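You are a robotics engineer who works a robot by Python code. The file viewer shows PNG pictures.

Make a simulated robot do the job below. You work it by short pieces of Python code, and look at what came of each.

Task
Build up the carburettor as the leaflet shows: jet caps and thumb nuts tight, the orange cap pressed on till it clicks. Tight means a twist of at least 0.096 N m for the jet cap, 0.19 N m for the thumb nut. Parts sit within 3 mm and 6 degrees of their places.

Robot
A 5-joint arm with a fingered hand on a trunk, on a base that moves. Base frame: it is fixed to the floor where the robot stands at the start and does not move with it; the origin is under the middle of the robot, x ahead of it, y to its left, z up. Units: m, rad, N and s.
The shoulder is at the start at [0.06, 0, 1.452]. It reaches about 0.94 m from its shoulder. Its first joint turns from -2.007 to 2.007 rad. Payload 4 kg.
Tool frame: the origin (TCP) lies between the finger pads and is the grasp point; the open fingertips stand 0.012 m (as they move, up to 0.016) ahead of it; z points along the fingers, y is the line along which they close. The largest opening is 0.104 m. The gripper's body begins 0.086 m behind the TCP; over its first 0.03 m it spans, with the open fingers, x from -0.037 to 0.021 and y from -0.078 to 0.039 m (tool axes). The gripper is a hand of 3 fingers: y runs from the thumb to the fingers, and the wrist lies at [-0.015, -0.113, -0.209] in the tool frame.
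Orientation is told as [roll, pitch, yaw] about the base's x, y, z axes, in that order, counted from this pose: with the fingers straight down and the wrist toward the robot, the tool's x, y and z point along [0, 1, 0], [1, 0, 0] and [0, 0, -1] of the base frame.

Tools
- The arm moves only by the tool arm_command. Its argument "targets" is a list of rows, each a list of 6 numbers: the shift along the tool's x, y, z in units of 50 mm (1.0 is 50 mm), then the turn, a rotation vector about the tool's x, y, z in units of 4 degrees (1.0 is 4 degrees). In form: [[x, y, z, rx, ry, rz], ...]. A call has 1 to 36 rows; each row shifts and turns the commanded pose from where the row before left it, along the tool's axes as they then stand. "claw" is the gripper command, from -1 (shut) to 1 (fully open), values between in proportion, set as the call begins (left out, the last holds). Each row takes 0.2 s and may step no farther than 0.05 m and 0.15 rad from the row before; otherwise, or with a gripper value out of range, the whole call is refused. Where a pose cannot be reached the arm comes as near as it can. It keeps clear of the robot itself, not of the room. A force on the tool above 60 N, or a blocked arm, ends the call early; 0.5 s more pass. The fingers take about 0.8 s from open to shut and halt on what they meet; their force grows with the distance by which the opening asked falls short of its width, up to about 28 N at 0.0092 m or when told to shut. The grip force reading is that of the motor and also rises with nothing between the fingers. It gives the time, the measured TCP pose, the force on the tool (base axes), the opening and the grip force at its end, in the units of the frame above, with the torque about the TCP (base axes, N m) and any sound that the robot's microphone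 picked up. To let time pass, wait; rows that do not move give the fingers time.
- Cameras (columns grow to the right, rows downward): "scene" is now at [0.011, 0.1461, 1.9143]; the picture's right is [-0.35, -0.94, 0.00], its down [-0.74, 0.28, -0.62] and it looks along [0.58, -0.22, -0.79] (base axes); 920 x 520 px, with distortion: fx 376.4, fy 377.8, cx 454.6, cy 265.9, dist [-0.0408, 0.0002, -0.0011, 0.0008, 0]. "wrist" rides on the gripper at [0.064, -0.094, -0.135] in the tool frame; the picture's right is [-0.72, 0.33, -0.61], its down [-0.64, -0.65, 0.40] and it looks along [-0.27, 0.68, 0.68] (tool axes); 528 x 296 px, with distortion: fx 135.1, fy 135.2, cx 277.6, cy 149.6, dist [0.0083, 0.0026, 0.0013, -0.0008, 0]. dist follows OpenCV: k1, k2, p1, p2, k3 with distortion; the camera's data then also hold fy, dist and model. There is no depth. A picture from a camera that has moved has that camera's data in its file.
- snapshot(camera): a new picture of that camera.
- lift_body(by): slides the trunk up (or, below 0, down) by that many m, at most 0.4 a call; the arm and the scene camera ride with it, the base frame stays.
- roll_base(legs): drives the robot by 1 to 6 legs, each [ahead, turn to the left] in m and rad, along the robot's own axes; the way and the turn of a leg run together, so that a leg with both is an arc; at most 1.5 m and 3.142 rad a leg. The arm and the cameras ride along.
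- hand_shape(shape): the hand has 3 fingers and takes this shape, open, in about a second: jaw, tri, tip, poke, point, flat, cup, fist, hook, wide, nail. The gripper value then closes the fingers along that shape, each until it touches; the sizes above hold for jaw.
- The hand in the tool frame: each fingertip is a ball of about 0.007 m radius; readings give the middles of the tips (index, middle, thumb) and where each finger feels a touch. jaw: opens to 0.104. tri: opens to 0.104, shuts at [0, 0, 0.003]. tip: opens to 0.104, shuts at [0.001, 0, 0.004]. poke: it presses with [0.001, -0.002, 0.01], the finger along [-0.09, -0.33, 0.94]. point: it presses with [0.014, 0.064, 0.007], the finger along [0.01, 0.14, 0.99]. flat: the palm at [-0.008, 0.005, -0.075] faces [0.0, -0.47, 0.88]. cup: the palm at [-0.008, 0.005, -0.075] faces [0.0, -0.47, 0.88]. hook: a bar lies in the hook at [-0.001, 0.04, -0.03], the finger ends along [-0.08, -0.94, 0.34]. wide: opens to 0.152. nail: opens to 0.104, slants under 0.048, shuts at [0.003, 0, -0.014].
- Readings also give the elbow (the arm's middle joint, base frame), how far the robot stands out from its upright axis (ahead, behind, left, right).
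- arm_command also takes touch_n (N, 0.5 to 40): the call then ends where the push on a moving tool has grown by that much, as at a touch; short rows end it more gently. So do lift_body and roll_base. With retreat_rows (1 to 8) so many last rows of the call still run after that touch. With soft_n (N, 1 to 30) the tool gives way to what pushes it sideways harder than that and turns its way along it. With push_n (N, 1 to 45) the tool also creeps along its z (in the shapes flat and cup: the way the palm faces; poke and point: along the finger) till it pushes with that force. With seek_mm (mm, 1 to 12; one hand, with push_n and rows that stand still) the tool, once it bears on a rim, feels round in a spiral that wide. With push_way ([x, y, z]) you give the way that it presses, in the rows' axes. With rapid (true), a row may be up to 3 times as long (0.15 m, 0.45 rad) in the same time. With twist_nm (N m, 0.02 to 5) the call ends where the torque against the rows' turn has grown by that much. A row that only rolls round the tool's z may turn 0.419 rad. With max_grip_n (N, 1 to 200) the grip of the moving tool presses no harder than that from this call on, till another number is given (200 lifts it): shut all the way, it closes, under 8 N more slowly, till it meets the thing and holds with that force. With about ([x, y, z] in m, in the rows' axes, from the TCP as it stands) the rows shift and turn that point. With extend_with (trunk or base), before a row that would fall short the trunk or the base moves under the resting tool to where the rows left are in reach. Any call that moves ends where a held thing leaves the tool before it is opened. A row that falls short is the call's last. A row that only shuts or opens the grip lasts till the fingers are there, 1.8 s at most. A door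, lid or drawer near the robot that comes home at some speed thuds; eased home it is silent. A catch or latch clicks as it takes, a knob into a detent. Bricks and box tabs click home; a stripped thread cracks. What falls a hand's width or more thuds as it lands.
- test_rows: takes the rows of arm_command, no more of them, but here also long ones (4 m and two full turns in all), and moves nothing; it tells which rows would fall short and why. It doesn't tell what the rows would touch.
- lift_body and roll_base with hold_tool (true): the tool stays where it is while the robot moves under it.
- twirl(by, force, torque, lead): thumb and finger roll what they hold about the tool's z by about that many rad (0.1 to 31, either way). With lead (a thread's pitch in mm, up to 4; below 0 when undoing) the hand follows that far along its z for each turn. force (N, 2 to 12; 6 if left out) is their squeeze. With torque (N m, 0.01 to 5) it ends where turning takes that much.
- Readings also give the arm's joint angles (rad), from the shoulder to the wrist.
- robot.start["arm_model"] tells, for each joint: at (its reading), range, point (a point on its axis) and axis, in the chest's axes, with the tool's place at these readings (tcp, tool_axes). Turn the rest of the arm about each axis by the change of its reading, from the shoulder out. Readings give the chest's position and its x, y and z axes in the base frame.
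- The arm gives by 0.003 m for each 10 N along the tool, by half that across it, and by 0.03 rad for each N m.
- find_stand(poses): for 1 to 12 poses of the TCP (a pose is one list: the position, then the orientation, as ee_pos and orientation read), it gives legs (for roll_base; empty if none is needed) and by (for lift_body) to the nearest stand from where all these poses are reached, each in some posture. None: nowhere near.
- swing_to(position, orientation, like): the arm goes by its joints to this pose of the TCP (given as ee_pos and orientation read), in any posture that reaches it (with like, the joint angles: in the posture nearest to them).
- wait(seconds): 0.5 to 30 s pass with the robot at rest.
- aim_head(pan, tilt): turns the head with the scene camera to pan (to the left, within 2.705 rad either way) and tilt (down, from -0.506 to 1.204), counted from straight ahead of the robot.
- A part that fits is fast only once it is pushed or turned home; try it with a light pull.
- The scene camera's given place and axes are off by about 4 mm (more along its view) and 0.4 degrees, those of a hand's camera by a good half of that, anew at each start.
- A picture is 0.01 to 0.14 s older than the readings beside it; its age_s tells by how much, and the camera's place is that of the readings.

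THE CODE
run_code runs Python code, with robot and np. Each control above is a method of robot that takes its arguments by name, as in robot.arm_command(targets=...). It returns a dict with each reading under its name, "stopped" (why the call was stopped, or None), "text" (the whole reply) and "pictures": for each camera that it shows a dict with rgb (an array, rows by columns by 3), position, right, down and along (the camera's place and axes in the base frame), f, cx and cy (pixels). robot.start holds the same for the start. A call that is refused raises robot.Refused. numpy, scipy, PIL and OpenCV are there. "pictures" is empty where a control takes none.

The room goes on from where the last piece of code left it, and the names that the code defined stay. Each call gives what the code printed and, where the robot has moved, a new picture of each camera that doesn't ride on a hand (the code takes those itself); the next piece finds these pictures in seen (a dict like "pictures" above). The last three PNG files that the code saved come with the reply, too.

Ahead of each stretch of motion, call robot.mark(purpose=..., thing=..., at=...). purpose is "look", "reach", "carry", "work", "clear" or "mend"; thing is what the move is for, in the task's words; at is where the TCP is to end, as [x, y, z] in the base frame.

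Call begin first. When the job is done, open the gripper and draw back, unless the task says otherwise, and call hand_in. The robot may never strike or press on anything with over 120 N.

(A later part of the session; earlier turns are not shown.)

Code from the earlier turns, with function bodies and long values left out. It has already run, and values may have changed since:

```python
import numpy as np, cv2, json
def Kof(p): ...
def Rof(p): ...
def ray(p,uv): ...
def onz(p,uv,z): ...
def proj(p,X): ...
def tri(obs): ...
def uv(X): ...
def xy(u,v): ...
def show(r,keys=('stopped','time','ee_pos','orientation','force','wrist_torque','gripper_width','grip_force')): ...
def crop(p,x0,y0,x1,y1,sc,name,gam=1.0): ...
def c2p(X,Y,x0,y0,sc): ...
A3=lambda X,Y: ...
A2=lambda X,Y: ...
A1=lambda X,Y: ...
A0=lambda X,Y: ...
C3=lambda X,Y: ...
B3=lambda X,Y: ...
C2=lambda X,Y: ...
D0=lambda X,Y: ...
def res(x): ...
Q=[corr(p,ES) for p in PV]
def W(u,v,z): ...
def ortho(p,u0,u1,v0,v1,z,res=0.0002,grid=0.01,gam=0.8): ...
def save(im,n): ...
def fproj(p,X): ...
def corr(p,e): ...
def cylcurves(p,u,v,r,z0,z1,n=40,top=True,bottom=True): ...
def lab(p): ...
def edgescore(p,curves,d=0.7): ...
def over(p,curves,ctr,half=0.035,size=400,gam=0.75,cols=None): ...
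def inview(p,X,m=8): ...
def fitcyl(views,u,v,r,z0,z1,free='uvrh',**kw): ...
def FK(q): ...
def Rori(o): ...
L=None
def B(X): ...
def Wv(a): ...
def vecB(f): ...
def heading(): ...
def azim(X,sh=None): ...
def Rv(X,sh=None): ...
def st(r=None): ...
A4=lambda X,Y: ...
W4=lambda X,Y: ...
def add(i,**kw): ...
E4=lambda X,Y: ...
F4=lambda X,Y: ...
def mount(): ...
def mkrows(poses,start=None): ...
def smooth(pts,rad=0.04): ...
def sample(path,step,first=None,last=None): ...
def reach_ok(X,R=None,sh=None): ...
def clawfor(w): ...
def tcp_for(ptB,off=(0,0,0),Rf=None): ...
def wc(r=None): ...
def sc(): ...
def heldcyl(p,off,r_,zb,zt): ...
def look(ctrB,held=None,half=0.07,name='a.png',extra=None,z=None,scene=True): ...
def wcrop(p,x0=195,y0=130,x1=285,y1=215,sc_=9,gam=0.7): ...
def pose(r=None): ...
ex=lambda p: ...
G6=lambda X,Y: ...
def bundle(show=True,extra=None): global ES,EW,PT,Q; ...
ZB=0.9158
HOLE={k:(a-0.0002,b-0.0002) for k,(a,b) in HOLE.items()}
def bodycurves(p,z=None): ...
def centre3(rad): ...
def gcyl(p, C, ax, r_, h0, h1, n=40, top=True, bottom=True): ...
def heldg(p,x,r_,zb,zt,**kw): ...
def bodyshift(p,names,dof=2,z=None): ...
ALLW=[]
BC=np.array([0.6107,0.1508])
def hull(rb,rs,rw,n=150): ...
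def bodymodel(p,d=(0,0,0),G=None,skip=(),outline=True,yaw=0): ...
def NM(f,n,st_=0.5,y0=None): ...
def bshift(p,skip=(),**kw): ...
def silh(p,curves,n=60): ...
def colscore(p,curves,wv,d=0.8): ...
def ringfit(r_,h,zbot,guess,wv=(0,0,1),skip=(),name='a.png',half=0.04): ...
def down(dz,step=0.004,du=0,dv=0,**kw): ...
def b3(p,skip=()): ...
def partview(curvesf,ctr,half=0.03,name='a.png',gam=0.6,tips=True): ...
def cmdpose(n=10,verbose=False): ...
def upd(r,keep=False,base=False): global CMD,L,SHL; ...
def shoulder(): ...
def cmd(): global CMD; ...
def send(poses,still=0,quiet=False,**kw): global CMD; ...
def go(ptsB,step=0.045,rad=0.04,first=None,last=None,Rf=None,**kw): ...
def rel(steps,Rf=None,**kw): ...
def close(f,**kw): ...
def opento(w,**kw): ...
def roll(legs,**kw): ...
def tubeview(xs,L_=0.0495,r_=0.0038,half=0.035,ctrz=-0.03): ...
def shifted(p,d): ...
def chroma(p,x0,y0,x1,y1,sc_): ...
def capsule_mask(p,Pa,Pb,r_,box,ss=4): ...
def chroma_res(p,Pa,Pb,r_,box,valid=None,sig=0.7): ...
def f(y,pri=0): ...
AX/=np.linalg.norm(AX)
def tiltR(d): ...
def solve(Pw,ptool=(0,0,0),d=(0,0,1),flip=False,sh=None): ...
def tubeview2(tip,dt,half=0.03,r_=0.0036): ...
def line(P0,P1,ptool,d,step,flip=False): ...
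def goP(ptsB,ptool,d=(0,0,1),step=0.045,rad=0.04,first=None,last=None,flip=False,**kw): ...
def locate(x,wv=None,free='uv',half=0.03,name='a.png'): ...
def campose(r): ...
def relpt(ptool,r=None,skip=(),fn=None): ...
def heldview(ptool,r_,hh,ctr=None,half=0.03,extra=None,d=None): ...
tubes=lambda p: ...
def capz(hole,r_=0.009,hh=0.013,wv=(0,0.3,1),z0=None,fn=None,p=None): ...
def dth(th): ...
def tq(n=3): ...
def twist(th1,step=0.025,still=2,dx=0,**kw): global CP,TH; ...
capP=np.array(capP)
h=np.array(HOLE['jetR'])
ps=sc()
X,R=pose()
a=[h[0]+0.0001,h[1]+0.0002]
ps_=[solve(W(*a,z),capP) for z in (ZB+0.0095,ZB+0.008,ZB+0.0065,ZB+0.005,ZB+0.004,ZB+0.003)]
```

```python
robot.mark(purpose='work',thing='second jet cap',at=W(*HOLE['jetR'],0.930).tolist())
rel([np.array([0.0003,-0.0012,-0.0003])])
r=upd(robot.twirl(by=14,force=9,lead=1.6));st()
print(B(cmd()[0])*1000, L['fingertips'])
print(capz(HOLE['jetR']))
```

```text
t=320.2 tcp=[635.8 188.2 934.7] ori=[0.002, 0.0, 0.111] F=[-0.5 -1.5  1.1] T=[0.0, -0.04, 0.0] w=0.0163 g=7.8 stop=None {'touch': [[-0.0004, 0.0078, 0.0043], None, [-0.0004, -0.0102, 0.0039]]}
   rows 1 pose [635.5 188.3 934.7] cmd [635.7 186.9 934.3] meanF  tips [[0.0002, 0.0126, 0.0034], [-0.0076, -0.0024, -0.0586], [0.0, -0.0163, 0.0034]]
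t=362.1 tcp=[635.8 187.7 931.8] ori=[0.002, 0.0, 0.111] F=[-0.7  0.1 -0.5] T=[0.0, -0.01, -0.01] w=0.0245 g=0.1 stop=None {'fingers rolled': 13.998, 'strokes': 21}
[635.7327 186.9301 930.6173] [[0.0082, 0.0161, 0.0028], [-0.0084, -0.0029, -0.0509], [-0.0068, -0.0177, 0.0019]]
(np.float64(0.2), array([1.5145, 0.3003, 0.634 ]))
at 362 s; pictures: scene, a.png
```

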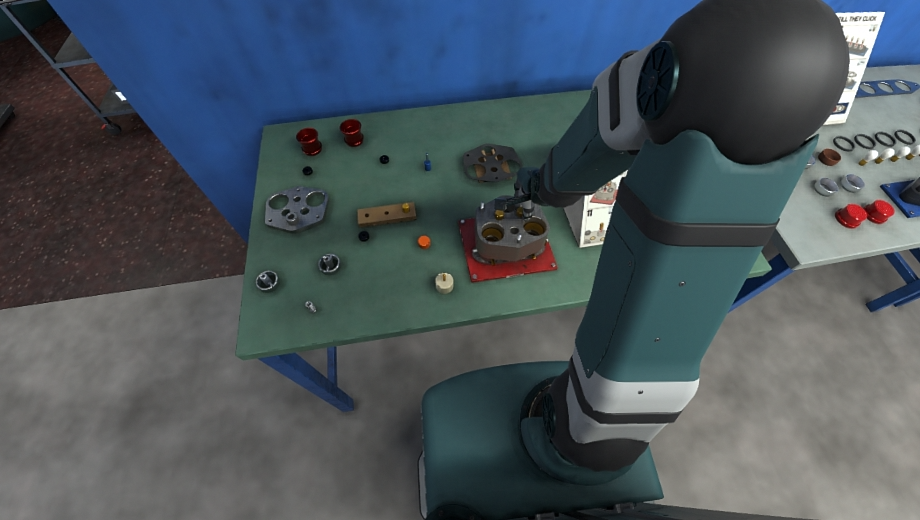

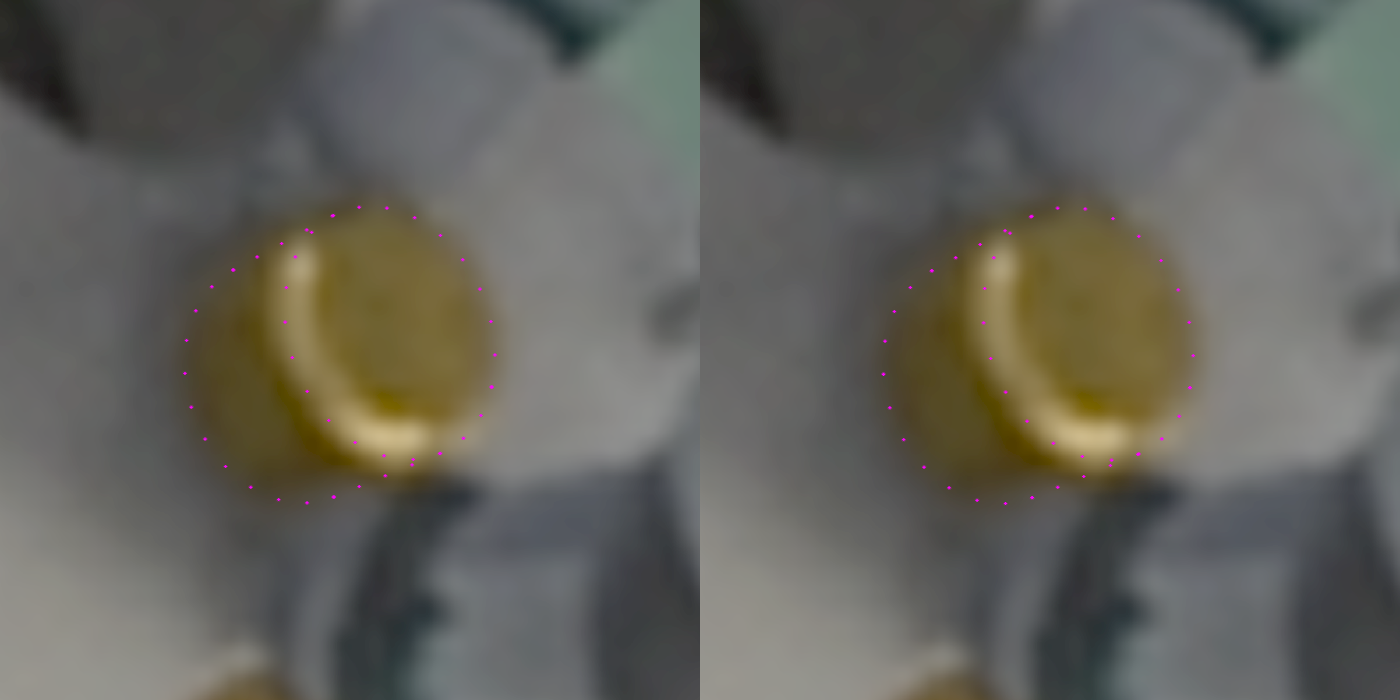

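```python
for i in range(5):
    r=upd(robot.twirl(by=0.65,force=12,torque=0.11,lead=1.6));st()
    if r['stopped']: break
print(B(cmd()[0])*1000, L['fingertips'])
print(capz(HOLE['jetR']))
```

```text
t=373.2 tcp=[635.8 187.7 931.8] ori=[0.002, 0.0, 0.111] F=[ 0.5 -0.4 -0.5] T=[0.0, -0.01, 0.01] w=0.0182 g=0.1 stop=None {'fingers rolled': 0.698, 'strokes': 4}
t=382.4 tcp=[635.8 187.4 931.4] ori=[0.002, 0.0, 0.111] F=[-0.2 -0.1  0. ] T=[0.03, 0.0, -0.02] w=0.0214 g=0.0 stop=None {'fingers rolled': 0.611, 'strokes': 3}
t=419.5 tcp=[633.2 187.9 931.2] ori=[-0.018, -0.001, 0.149] F=[-0.3 -0.6 -0.4] T=[0.0, 0.0, 0.02] w=0.0362 g=0.0 stop=it turns too hard, or the strokes slip, at about 0.03 N m {'fingers rolled': 0.454, 'strokes': 2}
[630.7621 187.3064 930.3244] [[-0.0002, 0.0245, 0.003], [-0.0084, -0.0035, -0.0469], [0.0003, -0.0259, 0.0026]]
(np.float64(0.6), array([0.4833, 0.4963, 0.1981]))
at 419 s; pictures: scene, a.png
```

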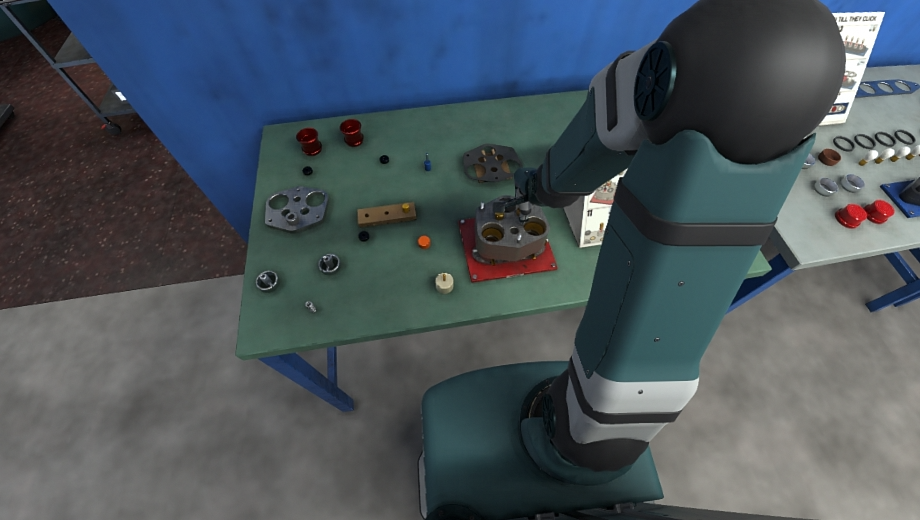

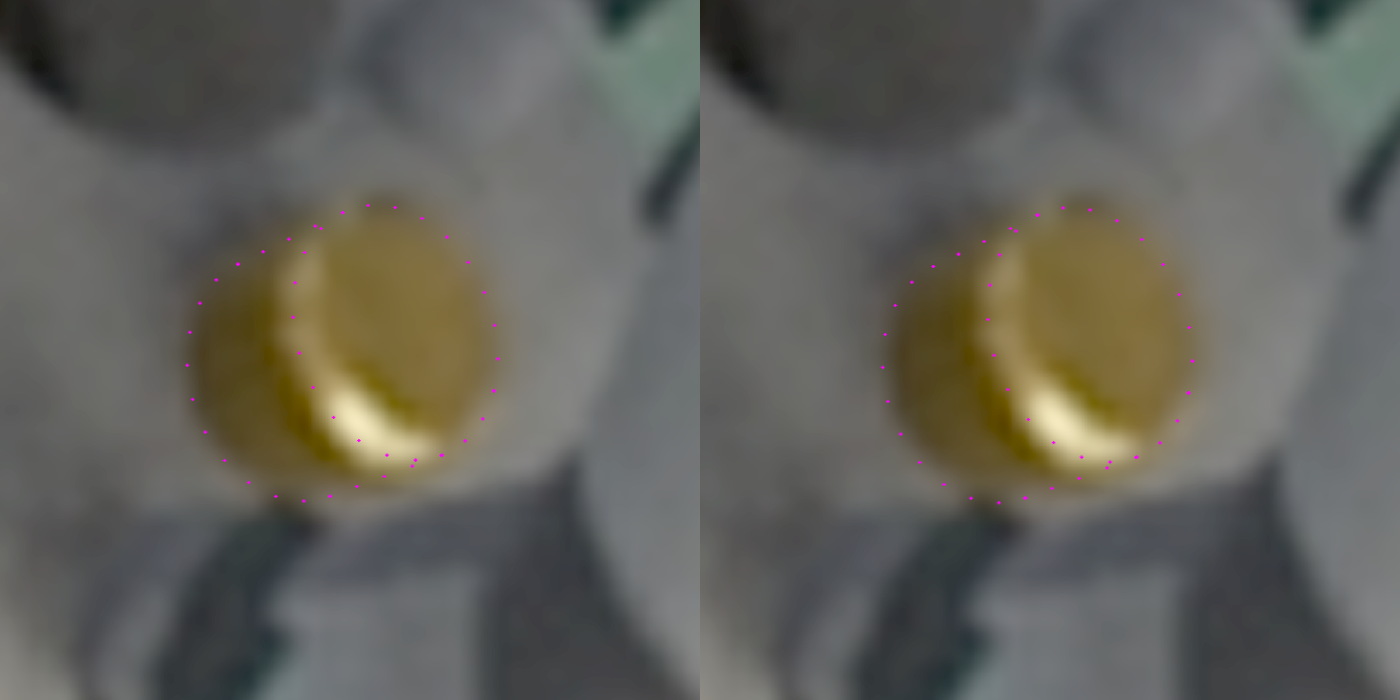

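```python
CP=W(0.6348,0.1866,0.9254);PC=np.array([0.0008,-0.001,0.0037]);TH=0
send([solve(CP,PC)],still=1)
X,R=pose();print(B(X+R@PC)*1000, relpt(PC))
```

```text
t=419.9 tcp=[636.6 187.5 928.5] ori=[-0.001, -0.001, 0.114] F=[-0.4 -0.6 -0.1] T=[-0.01, -0.03, 0.0] w=0.0362 g=0.1 stop=None 
   rows 2 pose [636.6 188.  928.7] cmd [635.8 187.4 929.1] meanF  tips [[-0.0002, 0.0245, 0.003], [-0.0084, -0.0035, -0.0469], [0.0003, -0.0259, 0.0026]]
[635.6281 187.1264 925.0336] (array([633.6916, 186.5777, 924.8482]), array([1.9194, 0.9813, 0.4209]))
at 420 s; pictures: scene
```

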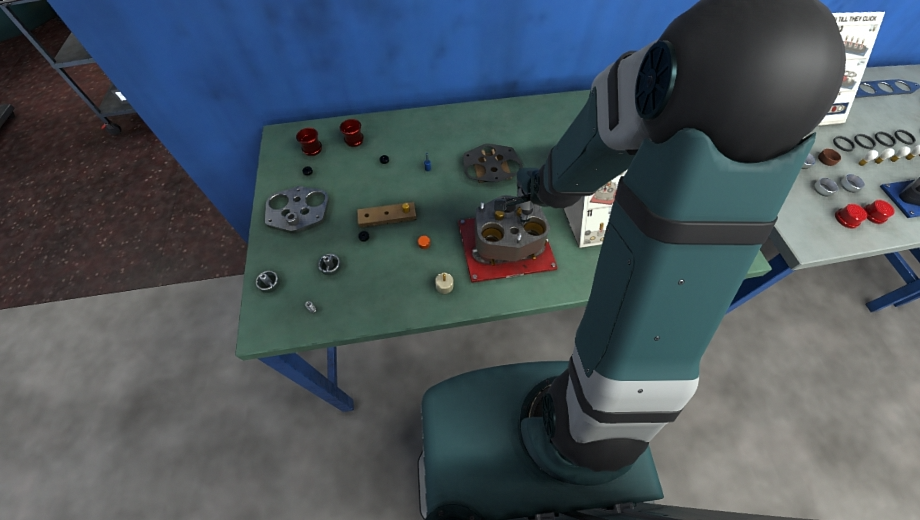

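```python
CP=W(0.6346,0.1865,0.9262)
send([solve(CP,PC)],still=0)
r=upd(robot.twirl(by=0.5,force=12,torque=0.11));st()
print(r['text'][:600])
print(B(cmd()[0])*1000, L['fingertips'])
```

```text
t=420.4 tcp=[635.5 188.2 929.5] ori=[-0.001, -0.001, 0.116] F=[-0.1 -0.5 -0.3] T=[0.0, 0.01, 0.03] w=0.0362 g=0.1 stop=None 
   rows 1 pose [635.5 188.3 929.3] cmd [635.6 187.3 929.9] meanF  tips [[-0.0002, 0.0245, 0.003], [-0.0084, -0.0035, -0.0469], [0.0003, -0.0259, 0.0026]]
t=429.8 tcp=[635.8 188.3 929.2] ori=[-0.001, -0.001, 0.116] F=[-0.8  0.1  0.5] T=[0.02, 0.0, -0.03] w=0.0211 g=0.1 stop=None {'fingers rolled': 0.506, 'strokes': 3}
time: 429.8
ee_pos: [0.7308, -0.3627, 0.9292]
orientation: [-0.001, -0.001, 0.116]
force: [-0.1, 0.8, 0.5]
mean force: [0.36, -0.15, 0.12]
wrist_torque: [0.02, 0.0, -0.03]
gripper_width: 0.0211
grip_force: 0.1
shape: tip
fingertips: [[0.0075, 0.0145, 0.0039], [-0.008, -0.0031, -0.05], [-0.0066, -0.0191, 0.0032]]
joint angles: [0.096, 0.295, 0.0, 2.379, 0.0, -0.178, -0.003]
elbow: [0.4265, -0.4134, 1.4393]
trunk travel left (down, up): [-0.637, 0.353]
robot x, y, heading: [0.2359, -0.4379, 0.204]
stands out: [0.544, 0.286, 0.326, 0.326]
chest position: [0.235, -0.439, 1.1241]
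chest axes: [[0.97
[635.4869 187.4335 929.9859] [[0.0075, 0.0145, 0.0039], [-0.008, -0.0031, -0.05], [-0.0066, -0.0191, 0.0032]]
at 430 s; pictures: scene
```

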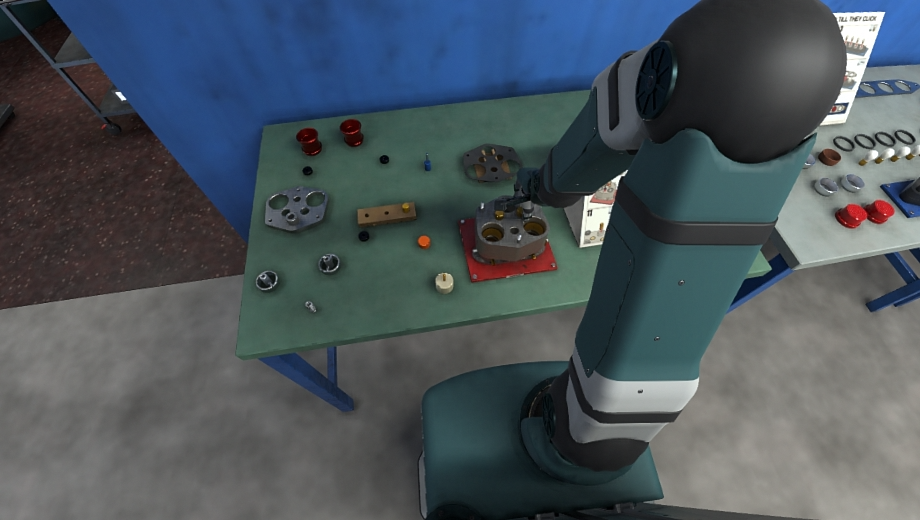

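```python
CP=W(0.6343,0.1851,0.9264)
send([solve(CP,PC)],still=0)
r=upd(robot.twirl(by=0.5,force=12,torque=0.11));st()
print(B(cmd()[0])*1000, L['fingertips'],AX)
```

```text
t=430.5 tcp=[635.6 187.1 929.1] ori=[-0.001, -0.001, 0.116] F=[-0.7 -0.4  0.2] T=[0.02, -0.02, -0.01] w=0.0239 g=0.0 stop=None 
   rows 1 pose [635.5 186.6 929.1] cmd [635.3 185.9 930.1] meanF  tips [[0.0, 0.0191, 0.0034], [-0.0084, -0.0028, -0.048], [-0.0004, -0.0197, 0.0025]]
t=440.1 tcp=[634.4 185.9 931.3] ori=[-0.001, -0.001, 0.116] F=[0.  0.4 0.6] T=[0.01, 0.02, 0.02] w=0.0204 g=0.1 stop=None {'fingers rolled': 0.541, 'strokes': 3}
[635.3017 185.9458 930.1811] [[0.0076, 0.0161, 0.0039], [-0.0086, -0.0034, -0.0503], [-0.0066, -0.0154, 0.0034]] [-0.      0.6018  0.7986]
at 440 s; pictures: scene
```

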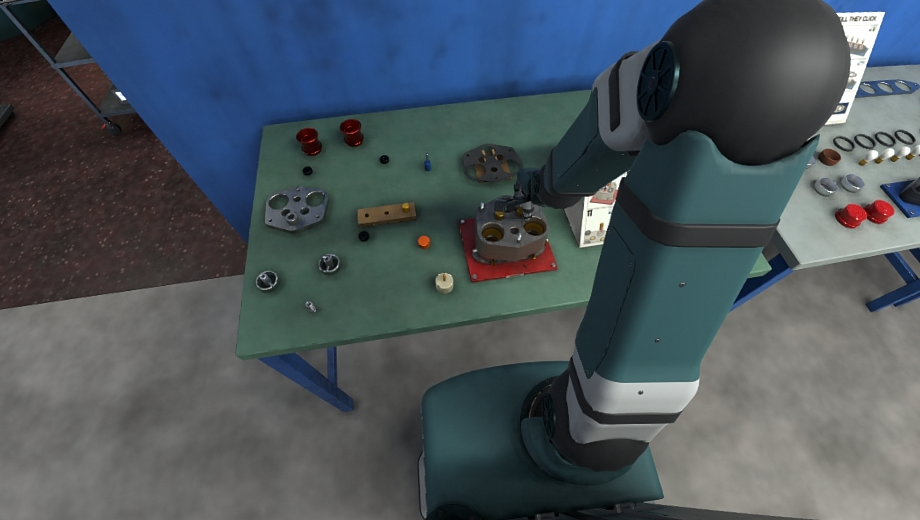

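```python
for r in ALLW:
    if 150<r['time']<305:
        ft=np.array(r['fingertips'])*1000
        print(r['time'],r['shape'],np.round(B(r['ee_pos'])*1000,1),r['orientation'],'F',np.round(vecB(r['force']),1),'T',r['wrist_torque'],'w',r['gripper_width'],'g',r['grip_force'],'I',ft[0],'M',ft[1] if r['shape']!='tip' else '', 'Th',ft[2],(r['stopped'] or '')[:40],r.get('fingers rolled',''),r.get('strokes',''))
```

```text
162.9 tip [587.5 188.  933.1] [0.001, 0.002, 0.218] F [ 0.   0.1 -0.5] T [-0.02, 0.02, -0.01] w 0.0201 g 0.1 I [ 5.9 16.3  3.7] M  Th [ -3.6 -19.9   3.7]  6.266 9
197.4 tip [588.1 188.8 931.4] [0.001, 0.002, 0.218] F [-0.6 -0.3  0.7] T [0.02, 0.0, 0.0] w 0.0197 g 0.1 I [ 4.2 18.3  5. ] M  Th [ -3.7 -18.7   2.3]  9.46 16
210.6 tip [586.7 187.4 927.8] [0.001, 0.0, 0.218] F [ 0.6 -1.5  5.3] T [0.03, 0.0, -0.06] w 0.0145 g 9.1 I [ 0.9 13.5  3.1] M  Th [  1.6 -15.4   3. ] the wrist has no room to roll 1.082 2
211.7 tip [587.8 188.4 929.4] [-0.12, 0.004, 0.397] F [-0.2 -0.2  0.2] T [-0.04, 0.0, -0.03] w 0.024 g 0.2 I [ 1.1 19.7  3.9] M  Th [  0.9 -21.    2.7]   
212.6 tip [587.7 187.8 929.4] [-0.119, 0.004, 0.393] F [ 2.7 -0.6 -0.4] T [0.01, -0.01, -0.04] w 0.0156 g 26.2 I [ 1.4 12.7  2.6] M  Th [  0.2 -14.3   2. ]   
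213.9 tip [587.6 189.  929.7] [-0.02, 0.002, 0.252] F [ 2.5 -2.   0. ] T [-0.04, -0.02, 0.01] w 0.0126 g 26.0 I [ 1.1 13.   3.6] M  Th [ -1.7 -14.2   3.6]   
215.4 tip [587.8 188.8 929.9] [0.098, 0.002, 0.079] F [ 3.2 -3.1  0. ] T [-0.03, -0.02, 0.11] w 0.0124 g 26.0 I [ 1.1 13.   3.6] M  Th [ -2.8 -13.5   1.4]   
216.7 tip [590.5 185.3 930.5] [0.178, -0.001, -0.035] F [ 9.8 -5.8  0.2] T [-0.05, 0.0, 0.07] w 0.012 g 26.1 I [ 1.1 13.   3.6] M  Th [ -1.4 -13.6   1.2]   
220.0 tip [589.9 186.4 930.1] [0.178, -0.001, -0.035] F [ 0.2 -0.1  0. ] T [0.01, -0.04, 0.01] w 0.0271 g 0.1 I [ 0.3 20.5  4.2] M  Th [  0.8 -19.9   2.5]   
221.6 tip [587.  187.1 930.9] [-0.139, -0.001, 0.424] F [-0.2  1.5  0.2] T [0.03, 0.01, -0.03] w 0.0268 g 0.0 I [ 0.3 20.5  4.2] M  Th [  0.8 -19.9   2.5]   
223.1 tip [586.6 187.3 931. ] [-0.138, 0.0, 0.422] F [ 0.5 -2.2 -0.4] T [-0.03, -0.01, 0.02] w 0.012 g 27.9 I [ 0.8 12.1  3.8] M  Th [  0.3 -14.8   2.8]   
225.4 tip [587.5 187.1 929.9] [0.022, -0.001, 0.191] F [ 2.9 -0.8  0.9] T [-0.03, -0.06, 0.01] w 0.0129 g 28.3 I [ 1.4 12.8  4. ] M  Th [ -2.2 -14.4   2.4]   
228.4 tip [587.  193.1 932.7] [0.172, -0.005, -0.025] F [-0.8 10.9  0.3] T [0.01, -0.02, -0.01] w 0.007 g 19.0 I [1.6 8.5 2.9] M  Th [ 9.9  5.2 -3.8]   
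230.5 tip [587.  189.4 946.7] [-0.002, 0.002, 0.225] F [-0.8 -0.6  0.3] T [0.02, 0.0, 0.02] w 0.0309 g 0.0 I [ 0.2 22.4  4.2] M  Th [ -0.3 -24.3   2.9]   
231.4 tip [586.9 187.6 930.4] [-0.002, 0.002, 0.223] F [-0.3 -0.2  0.5] T [0.01, -0.01, -0.01] w 0.0215 g 0.0 I [ 0.4 18.7  4.3] M  Th [  0.4 -19.    2.8]   
236.8 tip [587.1 187.8 930.1] [-0.002, 0.002, 0.22] F [-0.7 -0.1  0. ] T [-0.01, 0.02, -0.01] w 0.0243 g 0.1 I [ 1.  18.8  4. ] M  Th [ -0.3 -20.6   3. ] the twist at the wrist rose to the torqu 0.332 1
247.9 tip [587.1 187.7 930.1] [-0.002, 0.002, 0.22] F [0.8 0.1 0. ] T [-0.03, 0.0, 0.02] w 0.0175 g 0.0 I [ 7.8 15.7  5. ] M  Th [ -6.3 -18.    3. ]  1.117 4
248.7 tip [587.8 187.1 952.1] [-0.098, 0.0, 0.361] F [0.2 0.5 0.6] T [-0.03, -0.02, -0.01] w 0.0253 g 0.1 I [ 1.3 21.6  4.8] M  Th [  0.7 -22.8   2.1]   
249.6 tri [586.9 188.4 951.3] [-0.1, 0.0, 0.364] F [ 0.1 -0.5 -0.9] T [0.01, -0.03, -0.02] w 0.0958 g 0.1 I [ 8.1 58.1  3.1] M [-9.4 52.5  4.7] Th [  0.1 -57.8   1.6]   
251.7 tri [586.8 185.8 929.6] [-0.098, -0.002, 0.364] F [-0.4 -0.3 -0.7] T [0.03, 0.01, -0.03] w 0.0261 g 0.1 I [ 8.  18.   3.9] M [-9.5 18.7  2.9] Th [ -0.8 -18.3   1.3]   
253.0 tri [586.7 186.1 929.7] [-0.096, 0.0, 0.363] F [ 0.9  0.8 -0.2] T [0.02, -0.01, 0.01] w 0.0114 g 16.6 I [ 8.3 11.8  4.1] M [-9.3 12.   3.4] Th [  0.8 -12.6   2.3]   
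255.1 tri [586.8 185.7 929.4] [0.036, -0.004, 0.166] F [-2.1 -1.   0.2] T [0.0, -0.05, 0.11] w 0.0093 g 22.4 I [ 8.3 11.8  4.1] M [-9.3 12.   3.4] Th [ -1.8 -12.3   1.9]   
258.6 tri [585.8 185.4 929.9] [0.14, -0.008, 0.026] F [-1.7  0.1  0.6] T [-0.09, -0.14, 0.11] w 0.0091 g 26.3 I [ 7.  11.8  3.7] M [-11.7  10.2   2.6] Th [  2.2 -12.1   2.8] stopped in row 6: the torque grew by the  
265.2 tri [587.5 183.9 929.3] [0.143, -0.007, 0.019] F [-0.   0.2  0.5] T [0.04, 0.0, -0.05] w 0.0274 g 0.0 I [ 8.4 21.1  4.4] M [-9.5 21.2  3.9] Th [  0.1 -21.8   3.2]   
266.0 tri [587.1 185.9 949.3] [0.001, -0.002, 0.219] F [ 0.6 -0.4 -0.4] T [0.04, -0.01, -0.01] w 0.0268 g 0.0 I [ 8.7 19.9  4.2] M [-9.5 21.2  3.9] Th [  0.1 -21.8   3.2]   
266.9 tip [587.  186.1 949. ] [0.003, -0.002, 0.217] F [-0.2 -0.2 -0.9] T [0.02, -0.01, -0.01] w 0.0973 g 0.2 I [ 0.6 57.7  3.1] M  Th [  0.5 -57.7   2.2]   
268.7 tip [587.7 187.6 928.5] [0.001, -0.003, 0.216] F [ 0.2 -0.3 -0.6] T [-0.02, 0.03, -0.05] w 0.0257 g 7.5 I [ 1.2 13.   1.2] M  Th [  0.  -15.7   0.7]   
298.9 tip [595.8 200.4 928.2] [-0.039, -0.002, 0.256] F [ 0.4 -0.8  0.4] T [0.0, -0.01, 0.0] w 0.036 g 0.2 I [-0.6 25.2  3. ] M  Th [ -0.5 -26.1   3.2] it turns too hard, or the strokes slip,  0.908 2
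300.0 tip [587.1 185.8 930.2] [0.0, 0.002, 0.222] F [1.  0.9 0.4] T [0.0, 0.0, 0.01] w 0.0358 g 0.1 I [-0.6 25.2  3. ] M  Th [ -0.5 -24.9   3.3]   
301.1 tip [587.2 186.  930.2] [0.0, 0.002, 0.222] F [-0.8  0.  -0.8] T [0.01, 0.02, -0.02] w 0.0217 g 4.0 I [ 0.4 14.6  2.9] M  Th [ -0.1 -16.    2. ]   
304.1 tip [586.9 185.7 930.2] [0.0, 0.002, 0.222] F [-0.5 -0.7  0.7] T [-0.04, -0.04, -0.04] w 0.0321 g 0.1 I [ 4.  18.7  3.8] M  Th [ -2.6 -20.4   2.3] the twist at the wrist rose to the torqu 0.314 1
at 440 s; pictures: none, as the robot has not moved
```

```python
CP=W(0.6346,0.1860,0.9252);TH=0
twist(-0.14,step=0.07,still=1,claw=clawfor(0.028))
X,R=pose();print('pinch',B(X+R@PC)*1000)
close(24)
X,R=pose();print('pinch',B(X+R@PC)*1000)
```

```text
t=441.4 tcp=[635.7 186.1 928.9] ori=[0.14, -0.001, -0.086] F=[-1.1  0.1 -1.1] T=[0.01, 0.01, -0.02] w=0.0279 g=0.0 stop=None 
   rows 3 pose [635.4 185.8 928.8] cmd [636.2 186.5 928.8] meanF  tips [[-0.0007, 0.0214, 0.0039], [-0.0089, -0.0042, -0.0471], [0.0002, -0.0216, 0.0025]]
pinch [633.8363 185.379  925.2667]
t=442.9 tcp=[635.5 186.1 928.4] ori=[0.14, -0.001, -0.086] F=[-1.9  1.7  0.3] T=[0.0, -0.01, -0.01] w=0.0136 g=23.9 stop=None {'touch': [[0.0005, 0.0083, 0.0035], None, [0.0002, -0.0091, 0.002]]}
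   rows 1 pose [635.3 185.8 928.3] cmd [636.2 186.5 928.8] meanF [0.3 0.3 0.1] tips [[0.0004, 0.0122, 0.0039], [-0.009, -0.0037, -0.0535], [0.0003, -0.0137, 0.0025]]
pinch [633.7083 185.3326 924.7604]
at 443 s; pictures: scene
```

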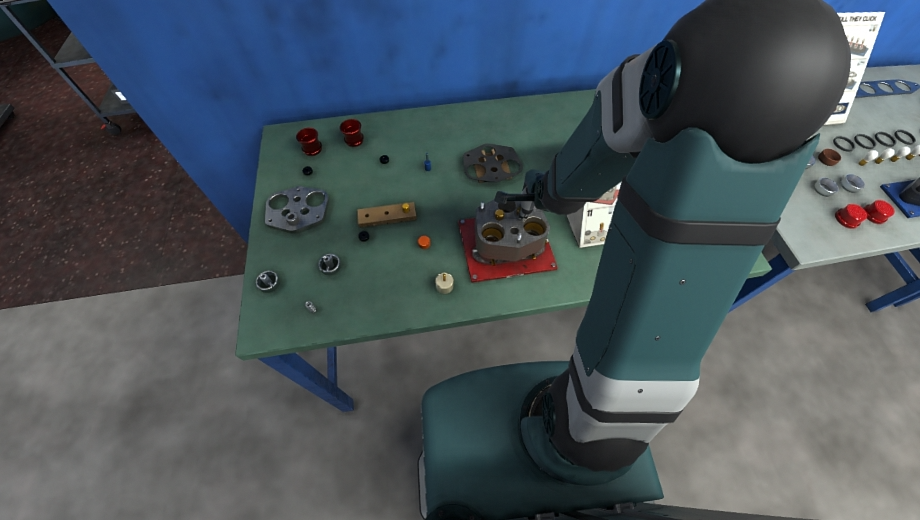

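```python
robot.mark(purpose='mend',thing='second jet cap',at=W(*HOLE['jetR'],0.929).tolist())
opento(0.028)
CP=W(0.6346,0.1864,0.9254)
twist(0.15,step=0.075,still=1)
X,R=pose();print('pinch',B(X+R@PC)*1000)
robot.mark(purpose='work',thing='second jet cap',at=W(*HOLE['jetR'],0.929).tolist())
close(24)
X,R=pose();print('pinch',B(X+R@PC)*1000)
```

```text
t=444.1 tcp=[635.8 185.9 929.1] ori=[0.14, -0.001, -0.086] F=[-0.7  0.   1.4] T=[0.0, 0.01, 0.01] w=0.0287 g=0.0 stop=None 
   rows 1 pose [635.6 185.6 929. ] cmd [636.2 186.5 928.8] meanF [-0.4  0.2 -0.6] tips [[-0.0002, 0.0206, 0.0044], [-0.0074, -0.004, -0.0474], [-0.0002, -0.022, 0.0028]]
t=445.4 tcp=[634.1 186.2 929.2] ori=[-0.151, 0.0, 0.328] F=[-0.2 -0.4  0.8] T=[0.04, 0.02, 0.03] w=0.0287 g=0.1 stop=None 
   rows 5 pose [634.5 187.1 929.4] cmd [634.8 187.4 929.2] meanF  tips [[-0.0002, 0.0206, 0.0044], [-0.0083, -0.0033, -0.0474], [-0.0002, -0.022, 0.0028]]
pinch [634.3046 186.1407 925.6387]
t=446.7 tcp=[634.4 187.1 929.1] ori=[-0.149, 0.002, 0.327] F=[ 0.5 -0.3  0. ] T=[0.0, 0.02, -0.02] w=0.0125 g=23.4 stop=None {'touch': [[0.0003, 0.0088, 0.0024], None, [0.0005, -0.0098, 0.0013]]}
   rows 1 pose [634.4 187.6 928.6] cmd [634.8 187.4 929.2] meanF [0.  0.4 0. ] tips [[0.0012, 0.0118, 0.004], [-0.0075, -0.0037, -0.0518], [-0.0002, -0.0159, 0.0012]]
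pinch [634.1939 186.6238 924.8542]
at 447 s; pictures: scene
```

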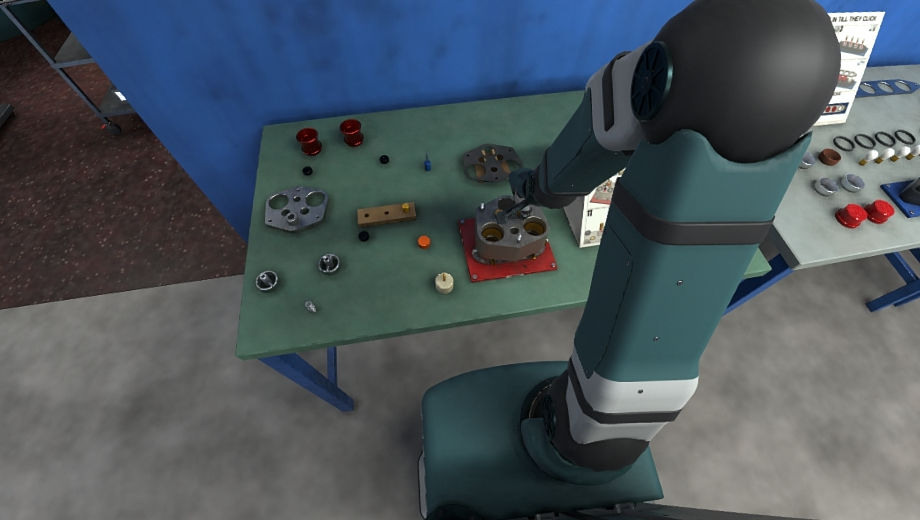

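```python
r=twist(-0.10,step=0.05,still=0,twist_nm=0.16)
print(r['text'])
```

```text
t=448.2 tcp=[635.4 187.7 929.3] ori=[0.103, -0.003, -0.035] F=[0.6 2.5 1. ] T=[0.0, 0.01, 0.12] w=0.0119 g=23.9 stop=None {'touch': [[0.0001, 0.0077, 0.0034], None, [-0.0031, -0.0099, 0.0015]]}
   rows 5 pose [634.9 187.2 929. ] cmd [636. 187. 929.] meanF  tips [[0.0012, 0.0118, 0.004], [-0.0086, -0.0019, -0.0583], [-0.0049, -0.0139, 0.002]]
time: 448.2
ee_pos: [0.7301, -0.3625, 0.9293]
orientation: [0.103, -0.003, -0.035]
force: [2.6, 0.1, 1.0]
wrist_torque: [0.0, 0.01, 0.12]
gripper_width: 0.0119
grip_force: 23.9
shape: tip
fingertips: [[0.0012, 0.0118, 0.004], [-0.0086, -0.0019, -0.0583], [-0.0049, -0.0139, 0.002]]
touch: [[0.0001, 0.0077, 0.0034], -, [-0.0031, -0.0099, 0.0015]]
joint angles: [0.11, 0.295, 0.0, 2.396, 0.0, -0.206, 0.168]
elbow: [0.4269, -0.4122, 1.4372]
joints allow a turn about the tool's z of: [0.0, 0.0]
trunk travel left (down, up): [-0.637, 0.353]
robot x, y, heading: [0.2359, -0.4379, 0.204]
stands out: [0.54, 0.286, 0.326, 0.326]
chest position: [0.2354, -0.4383, 1.1239]
chest axes: [[0.9784, 0.2069, -0.0005], [-0.2069, 0.9784, 0.0], [0.0004, 0.0001, 1.0]]
head pan, tilt: [-0.098, 1.052]
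at 448 s; pictures: scene
```

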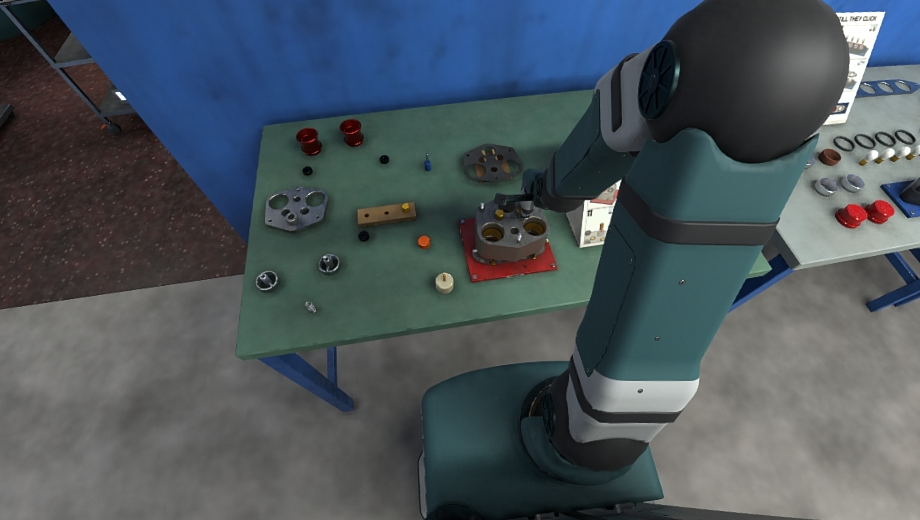

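```python
s=robot.snapshot(camera='wrist');print({k:v for k,v in s.items() if k not in('pictures','text')})
tq(3)
```

```text
{'stopped': None, 'taken': ''}
[0.12 0.11 0.14 0.11] [0.     0.0275 0.12  ]
at 450 s; pictures: scene
```

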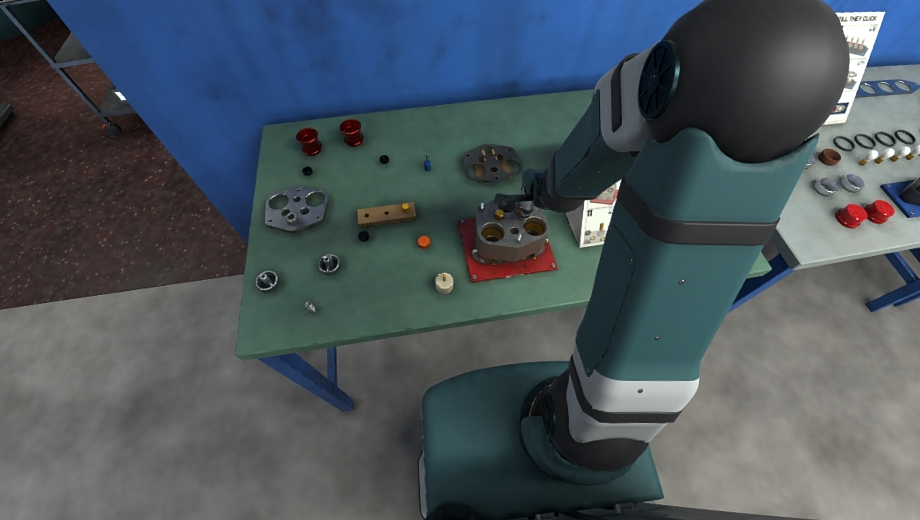

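```python
opento(0.032)
robot.mark(purpose='reach',thing='left jet cap',at=W(*HOLE['jetL'],0.929).tolist())
P0=B(CP);P1=np.array([0.5869,0.1862,0.9254])
ps_=[]
for f,dz in ((0.12,0.0015),(0.38,0.003),(0.66,0.003),(0.88,0.0015),(1,0)):
    ps_.append(solve(Wv(P0+(P1-P0)*f+[0,0,dz]),PC,dth(-0.10+0.25*f)))
send(ps_,still=1);CP=Wv(P1);TH=0.15
X,R=pose();print('pinch',B(X+R@PC)*1000,relpt(PC))
partview(lambda q:cylcurves(q,*HOLE['jetL'],0.009,ZB,ZB+0.013,n=24),[*HOLE['jetL'],0.925])
```

```text
t=451.1 tcp=[636.5 186.4 930.2] ori=[0.102, -0.003, -0.037] F=[-0.3  0.2 -0.5] T=[-0.01, 0.01, -0.01] w=0.0333 g=0.1 stop=None 
   rows 1 pose [635.7 186.3 929.5] cmd [636. 187. 929.] meanF [ 0.3  0.6 -0.9] tips [[-0.0002, 0.024, 0.0041], [-0.0083, -0.0036, -0.0483], [0.0001, -0.0239, 0.0041]]
t=452.8 tcp=[586.2 187.1 930.6] ori=[-0.15, -0.002, 0.44] F=[ 1.7 -0.4  0.9] T=[0.02, -0.01, -0.02] w=0.0333 g=0.1 stop=None 
   rows 6 pose [586.4 186.8 930.2] cmd [587.  187.2 929.2] meanF  tips [[-0.0002, 0.024, 0.0041], [-0.0083, -0.0036, -0.0483], [0.0001, -0.0239, 0.0041]]
pinch [586.3169 185.7911 926.4075] (array([585.4754, 185.3074, 926.5693]), array([ 1.0685,  0.166 , -0.5744]))
at 453 s; pictures: scene, a.png
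```

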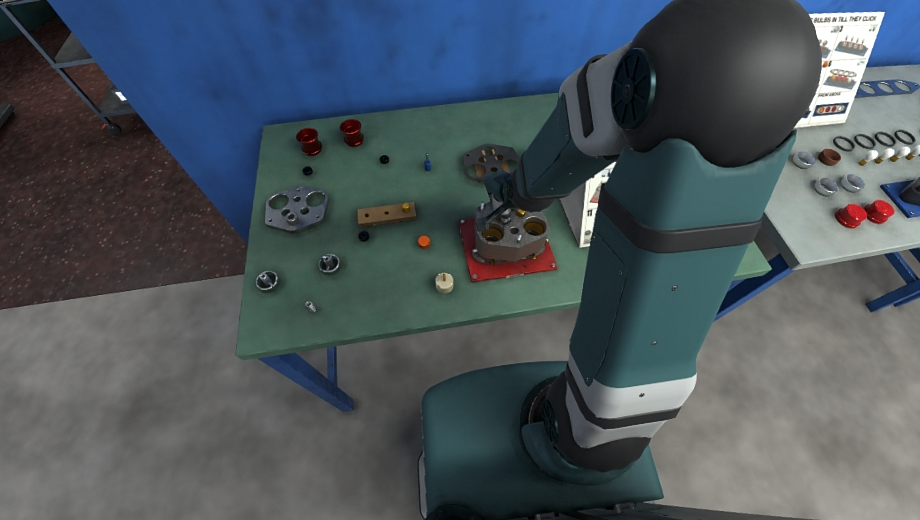

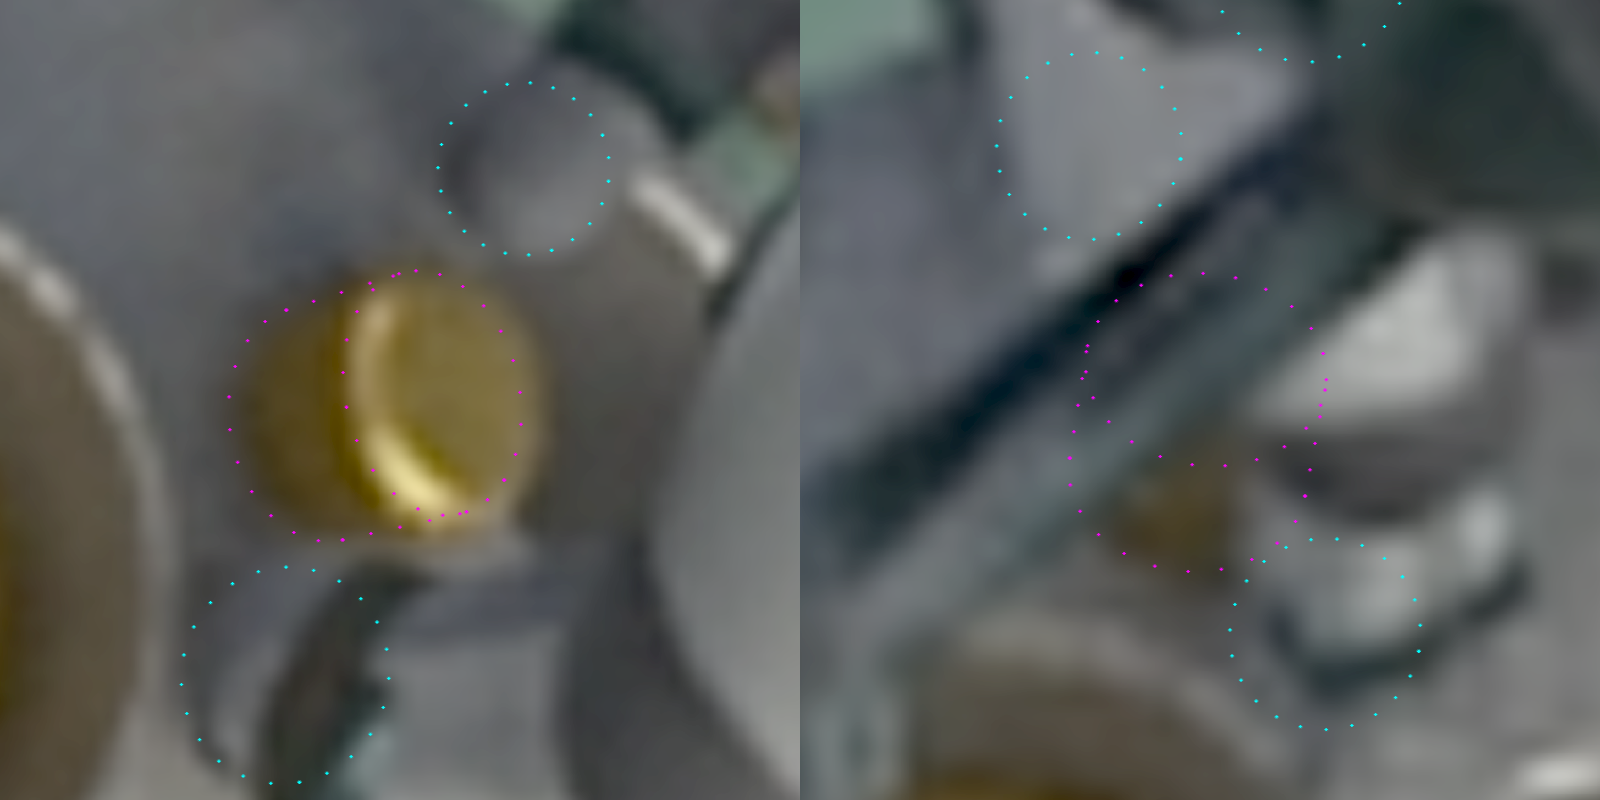

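```python
robot.mark(purpose='work',thing='left jet cap',at=W(*HOLE['jetL'],0.929).tolist())
CP=W(0.5871,0.1864,0.9245)
send([solve(CP,PC,dth(TH))],still=1,claw=-1,max_grip_n=24)
if L['grip_force']<20: close(24)
X,R=pose();print('pinch',B(X+R@PC)*1000)
```

```text
t=454.7 tcp=[587.9 187.3 928. ] ori=[-0.15, -0.002, 0.438] F=[ 2.   0.2 -0.6] T=[0.06, -0.04, 0.01] w=0.0102 g=23.7 stop=None {'touch': [[0.0012, 0.0087, 0.0051], None, [-0.0005, -0.0097, 0.0033]]}
   rows 2 pose [587.6 187.6 928.4] cmd [587.2 187.4 928.3] meanF  tips [[0.0008, 0.0116, 0.004], [-0.009, -0.0045, -0.0538], [-0.0016, -0.0142, 0.002]]
pinch [587.5435 186.59   924.6352]
at 455 s; pictures: scene
```

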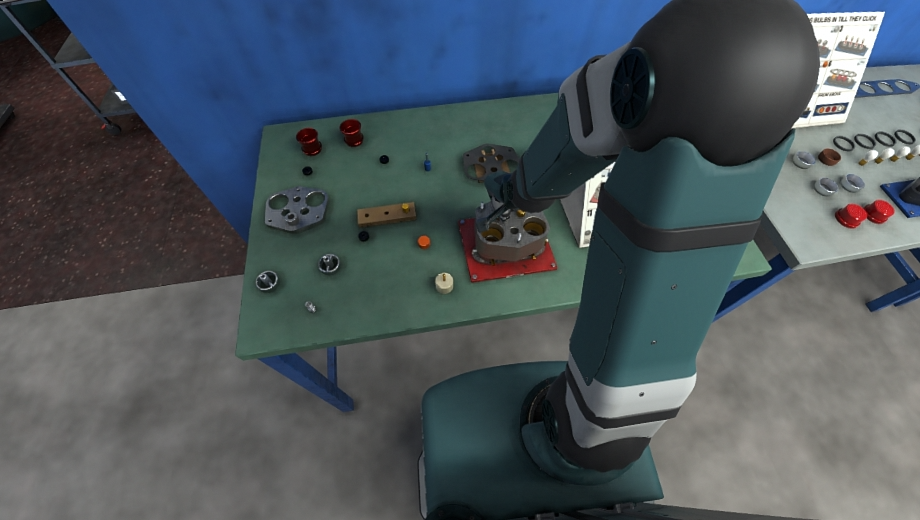

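```python
CP=W(0.5867,0.1864,0.9250)
r=twist(-0.10,step=0.05,still=0,twist_nm=0.16)
tq(2)
```

```text
t=456.2 tcp=[589.7 186.6 928.9] ori=[0.102, 0.001, 0.074] F=[ 4.6 -0.8  0.5] T=[-0.02, -0.02, 0.03] w=0.0097 g=23.9 stop=None {'touch': [[0.0018, 0.0093, 0.0041], None, [-0.0008, -0.0092, 0.002]]}
   rows 5 pose [588.8 186.6 929.7] cmd [588.  187.1 928.6] meanF  tips [[0.0008, 0.0116, 0.004], [-0.0086, -0.0032, -0.0586], [-0.0029, -0.0147, 0.0037]]
[0.03 0.03 0.03] [-0.0333 -0.0333  0.03  ]
at 457 s; pictures: scene
```

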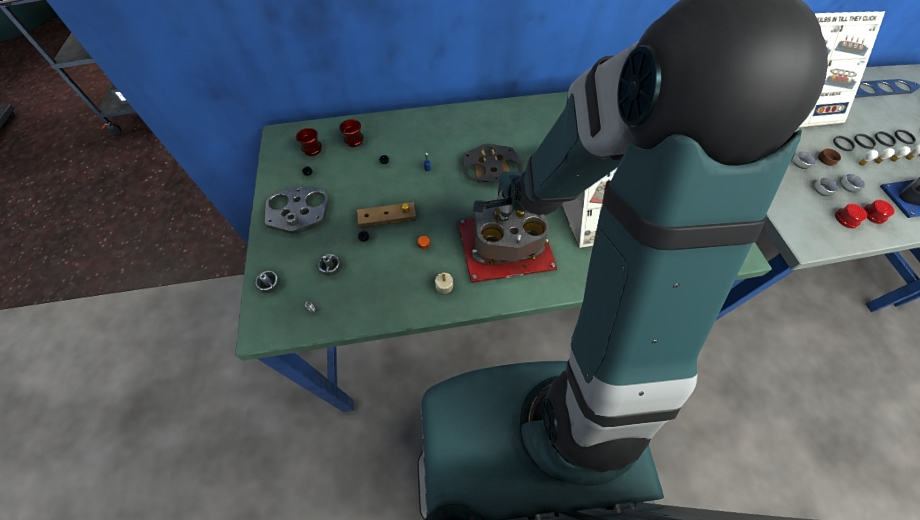

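```python
def stroke(cp,f=24,w=0.028,t0=0.15,t1=-0.10,step=0.05,n=2,tn=0.16,dx=0,first=True):
    global CP,TH
    if first: opento(w,quiet=True)
    CP=Wv(cp);twist(t0,step=0.085,still=1,quiet=True)
    close(f)
    X,R=pose();print('pinch',B(X+R@PC)*1000)
    twist(t1,step=step,still=0,twist_nm=tn,dx=dx)
    X,R=pose();print('pinch',B(X+R@PC)*1000)
    return tq(n)
stroke([0.5865,0.1862,0.9252])
```

```text
t=461.5 tcp=[585.6 186.3 929.4] ori=[-0.151, 0.0, 0.44] F=[-4.1  2.5  0.3] T=[0.03, 0.02, 0.07] w=0.0112 g=24.5 stop=None {'touch': [[0.0003, 0.0087, 0.0051], None, [-0.0017, -0.0103, 0.0019]]}
   rows 1 pose [585.4 186.2 929.7] cmd [586.6 187.2 929. ] meanF [-0.3  0.9  0.1] tips [[0.0016, 0.012, 0.0037], [-0.0092, -0.0042, -0.0522], [0.0002, -0.0144, 0.0025]]
pinch [585.3484 185.1396 925.8843]
t=463.0 tcp=[585.9 186.5 929.2] ori=[0.097, -0.001, 0.081] F=[-3.5  2.   0.4] T=[-0.03, 0.03, 0.14] w=0.0103 g=23.3 stop=None {'touch': [[0.0011, 0.0095, 0.003], None, [-0.0035, -0.0102, 0.0022]]}
   rows 5 pose [586.2 186.5 928.9] cmd [587.8 186.9 928.8] meanF  tips [[0.0016, 0.012, 0.0037], [-0.0078, -0.0024, -0.0583], [-0.0039, -0.0134, 0.0022]]
pinch [584.9075 185.7106 925.2897]
[0.14 0.16 0.18] [-0.0333  0.01    0.16  ]
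at 464 s; pictures: scene
```

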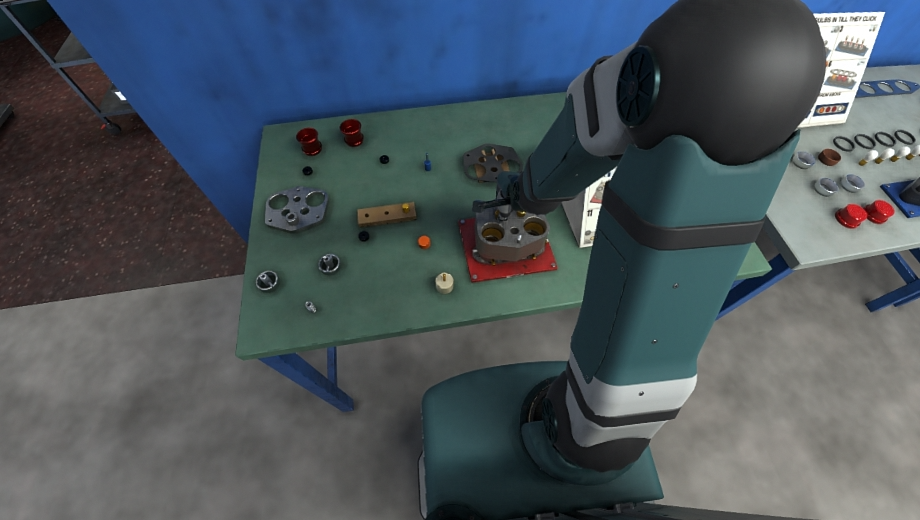

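```python
robot.mark(purpose='clear',thing='left jet cap',at=W(*HOLE['jetL'],0.97).tolist())
opento(0.034)
p=sc();AUX=[np.array([0.2007,0.1826]),np.array([0.0617,0.1617])]
rows=[]
for a in AUX:
    rows.append(np.hstack([ortho(q,a[0]-0.035,a[0]+0.035,a[1]-0.035,a[1]+0.035,0.835,res=0.00018,gam=0.7) for q in (p,Q[1],Q[2],Q[3],Q[4])]))
save(np.vstack(rows),'a.png')
for q in Q: print(np.round(B(q['position'])*1000))
print(np.round(B(p['position'])*1000))
```

```text
t=465.2 tcp=[589.  186.6 929.7] ori=[0.098, -0.001, 0.08] F=[1.1 0.1 0.2] T=[0.01, -0.02, -0.03] w=0.0356 g=0.1 stop=None 
   rows 1 pose [588.8 186.5 929.7] cmd [587.8 186.9 928.8] meanF [-0.9  0.6 -0.4] tips [[-0.0001, 0.0251, 0.0042], [-0.0084, -0.0034, -0.0492], [-0.0009, -0.0256, 0.0026]]
[ -49. -356. 1908.]
[ 891.  -91. 1922.]
[ 891.  -91. 1324.]
[ 503. -130. 1303.]
[ 407. -286. 1569.]
[ 488.   39. 1156.]
[ 500.   57. 1133.]
[ 407. -285. 1569.]
at 465 s; pictures: scene, a.png
```

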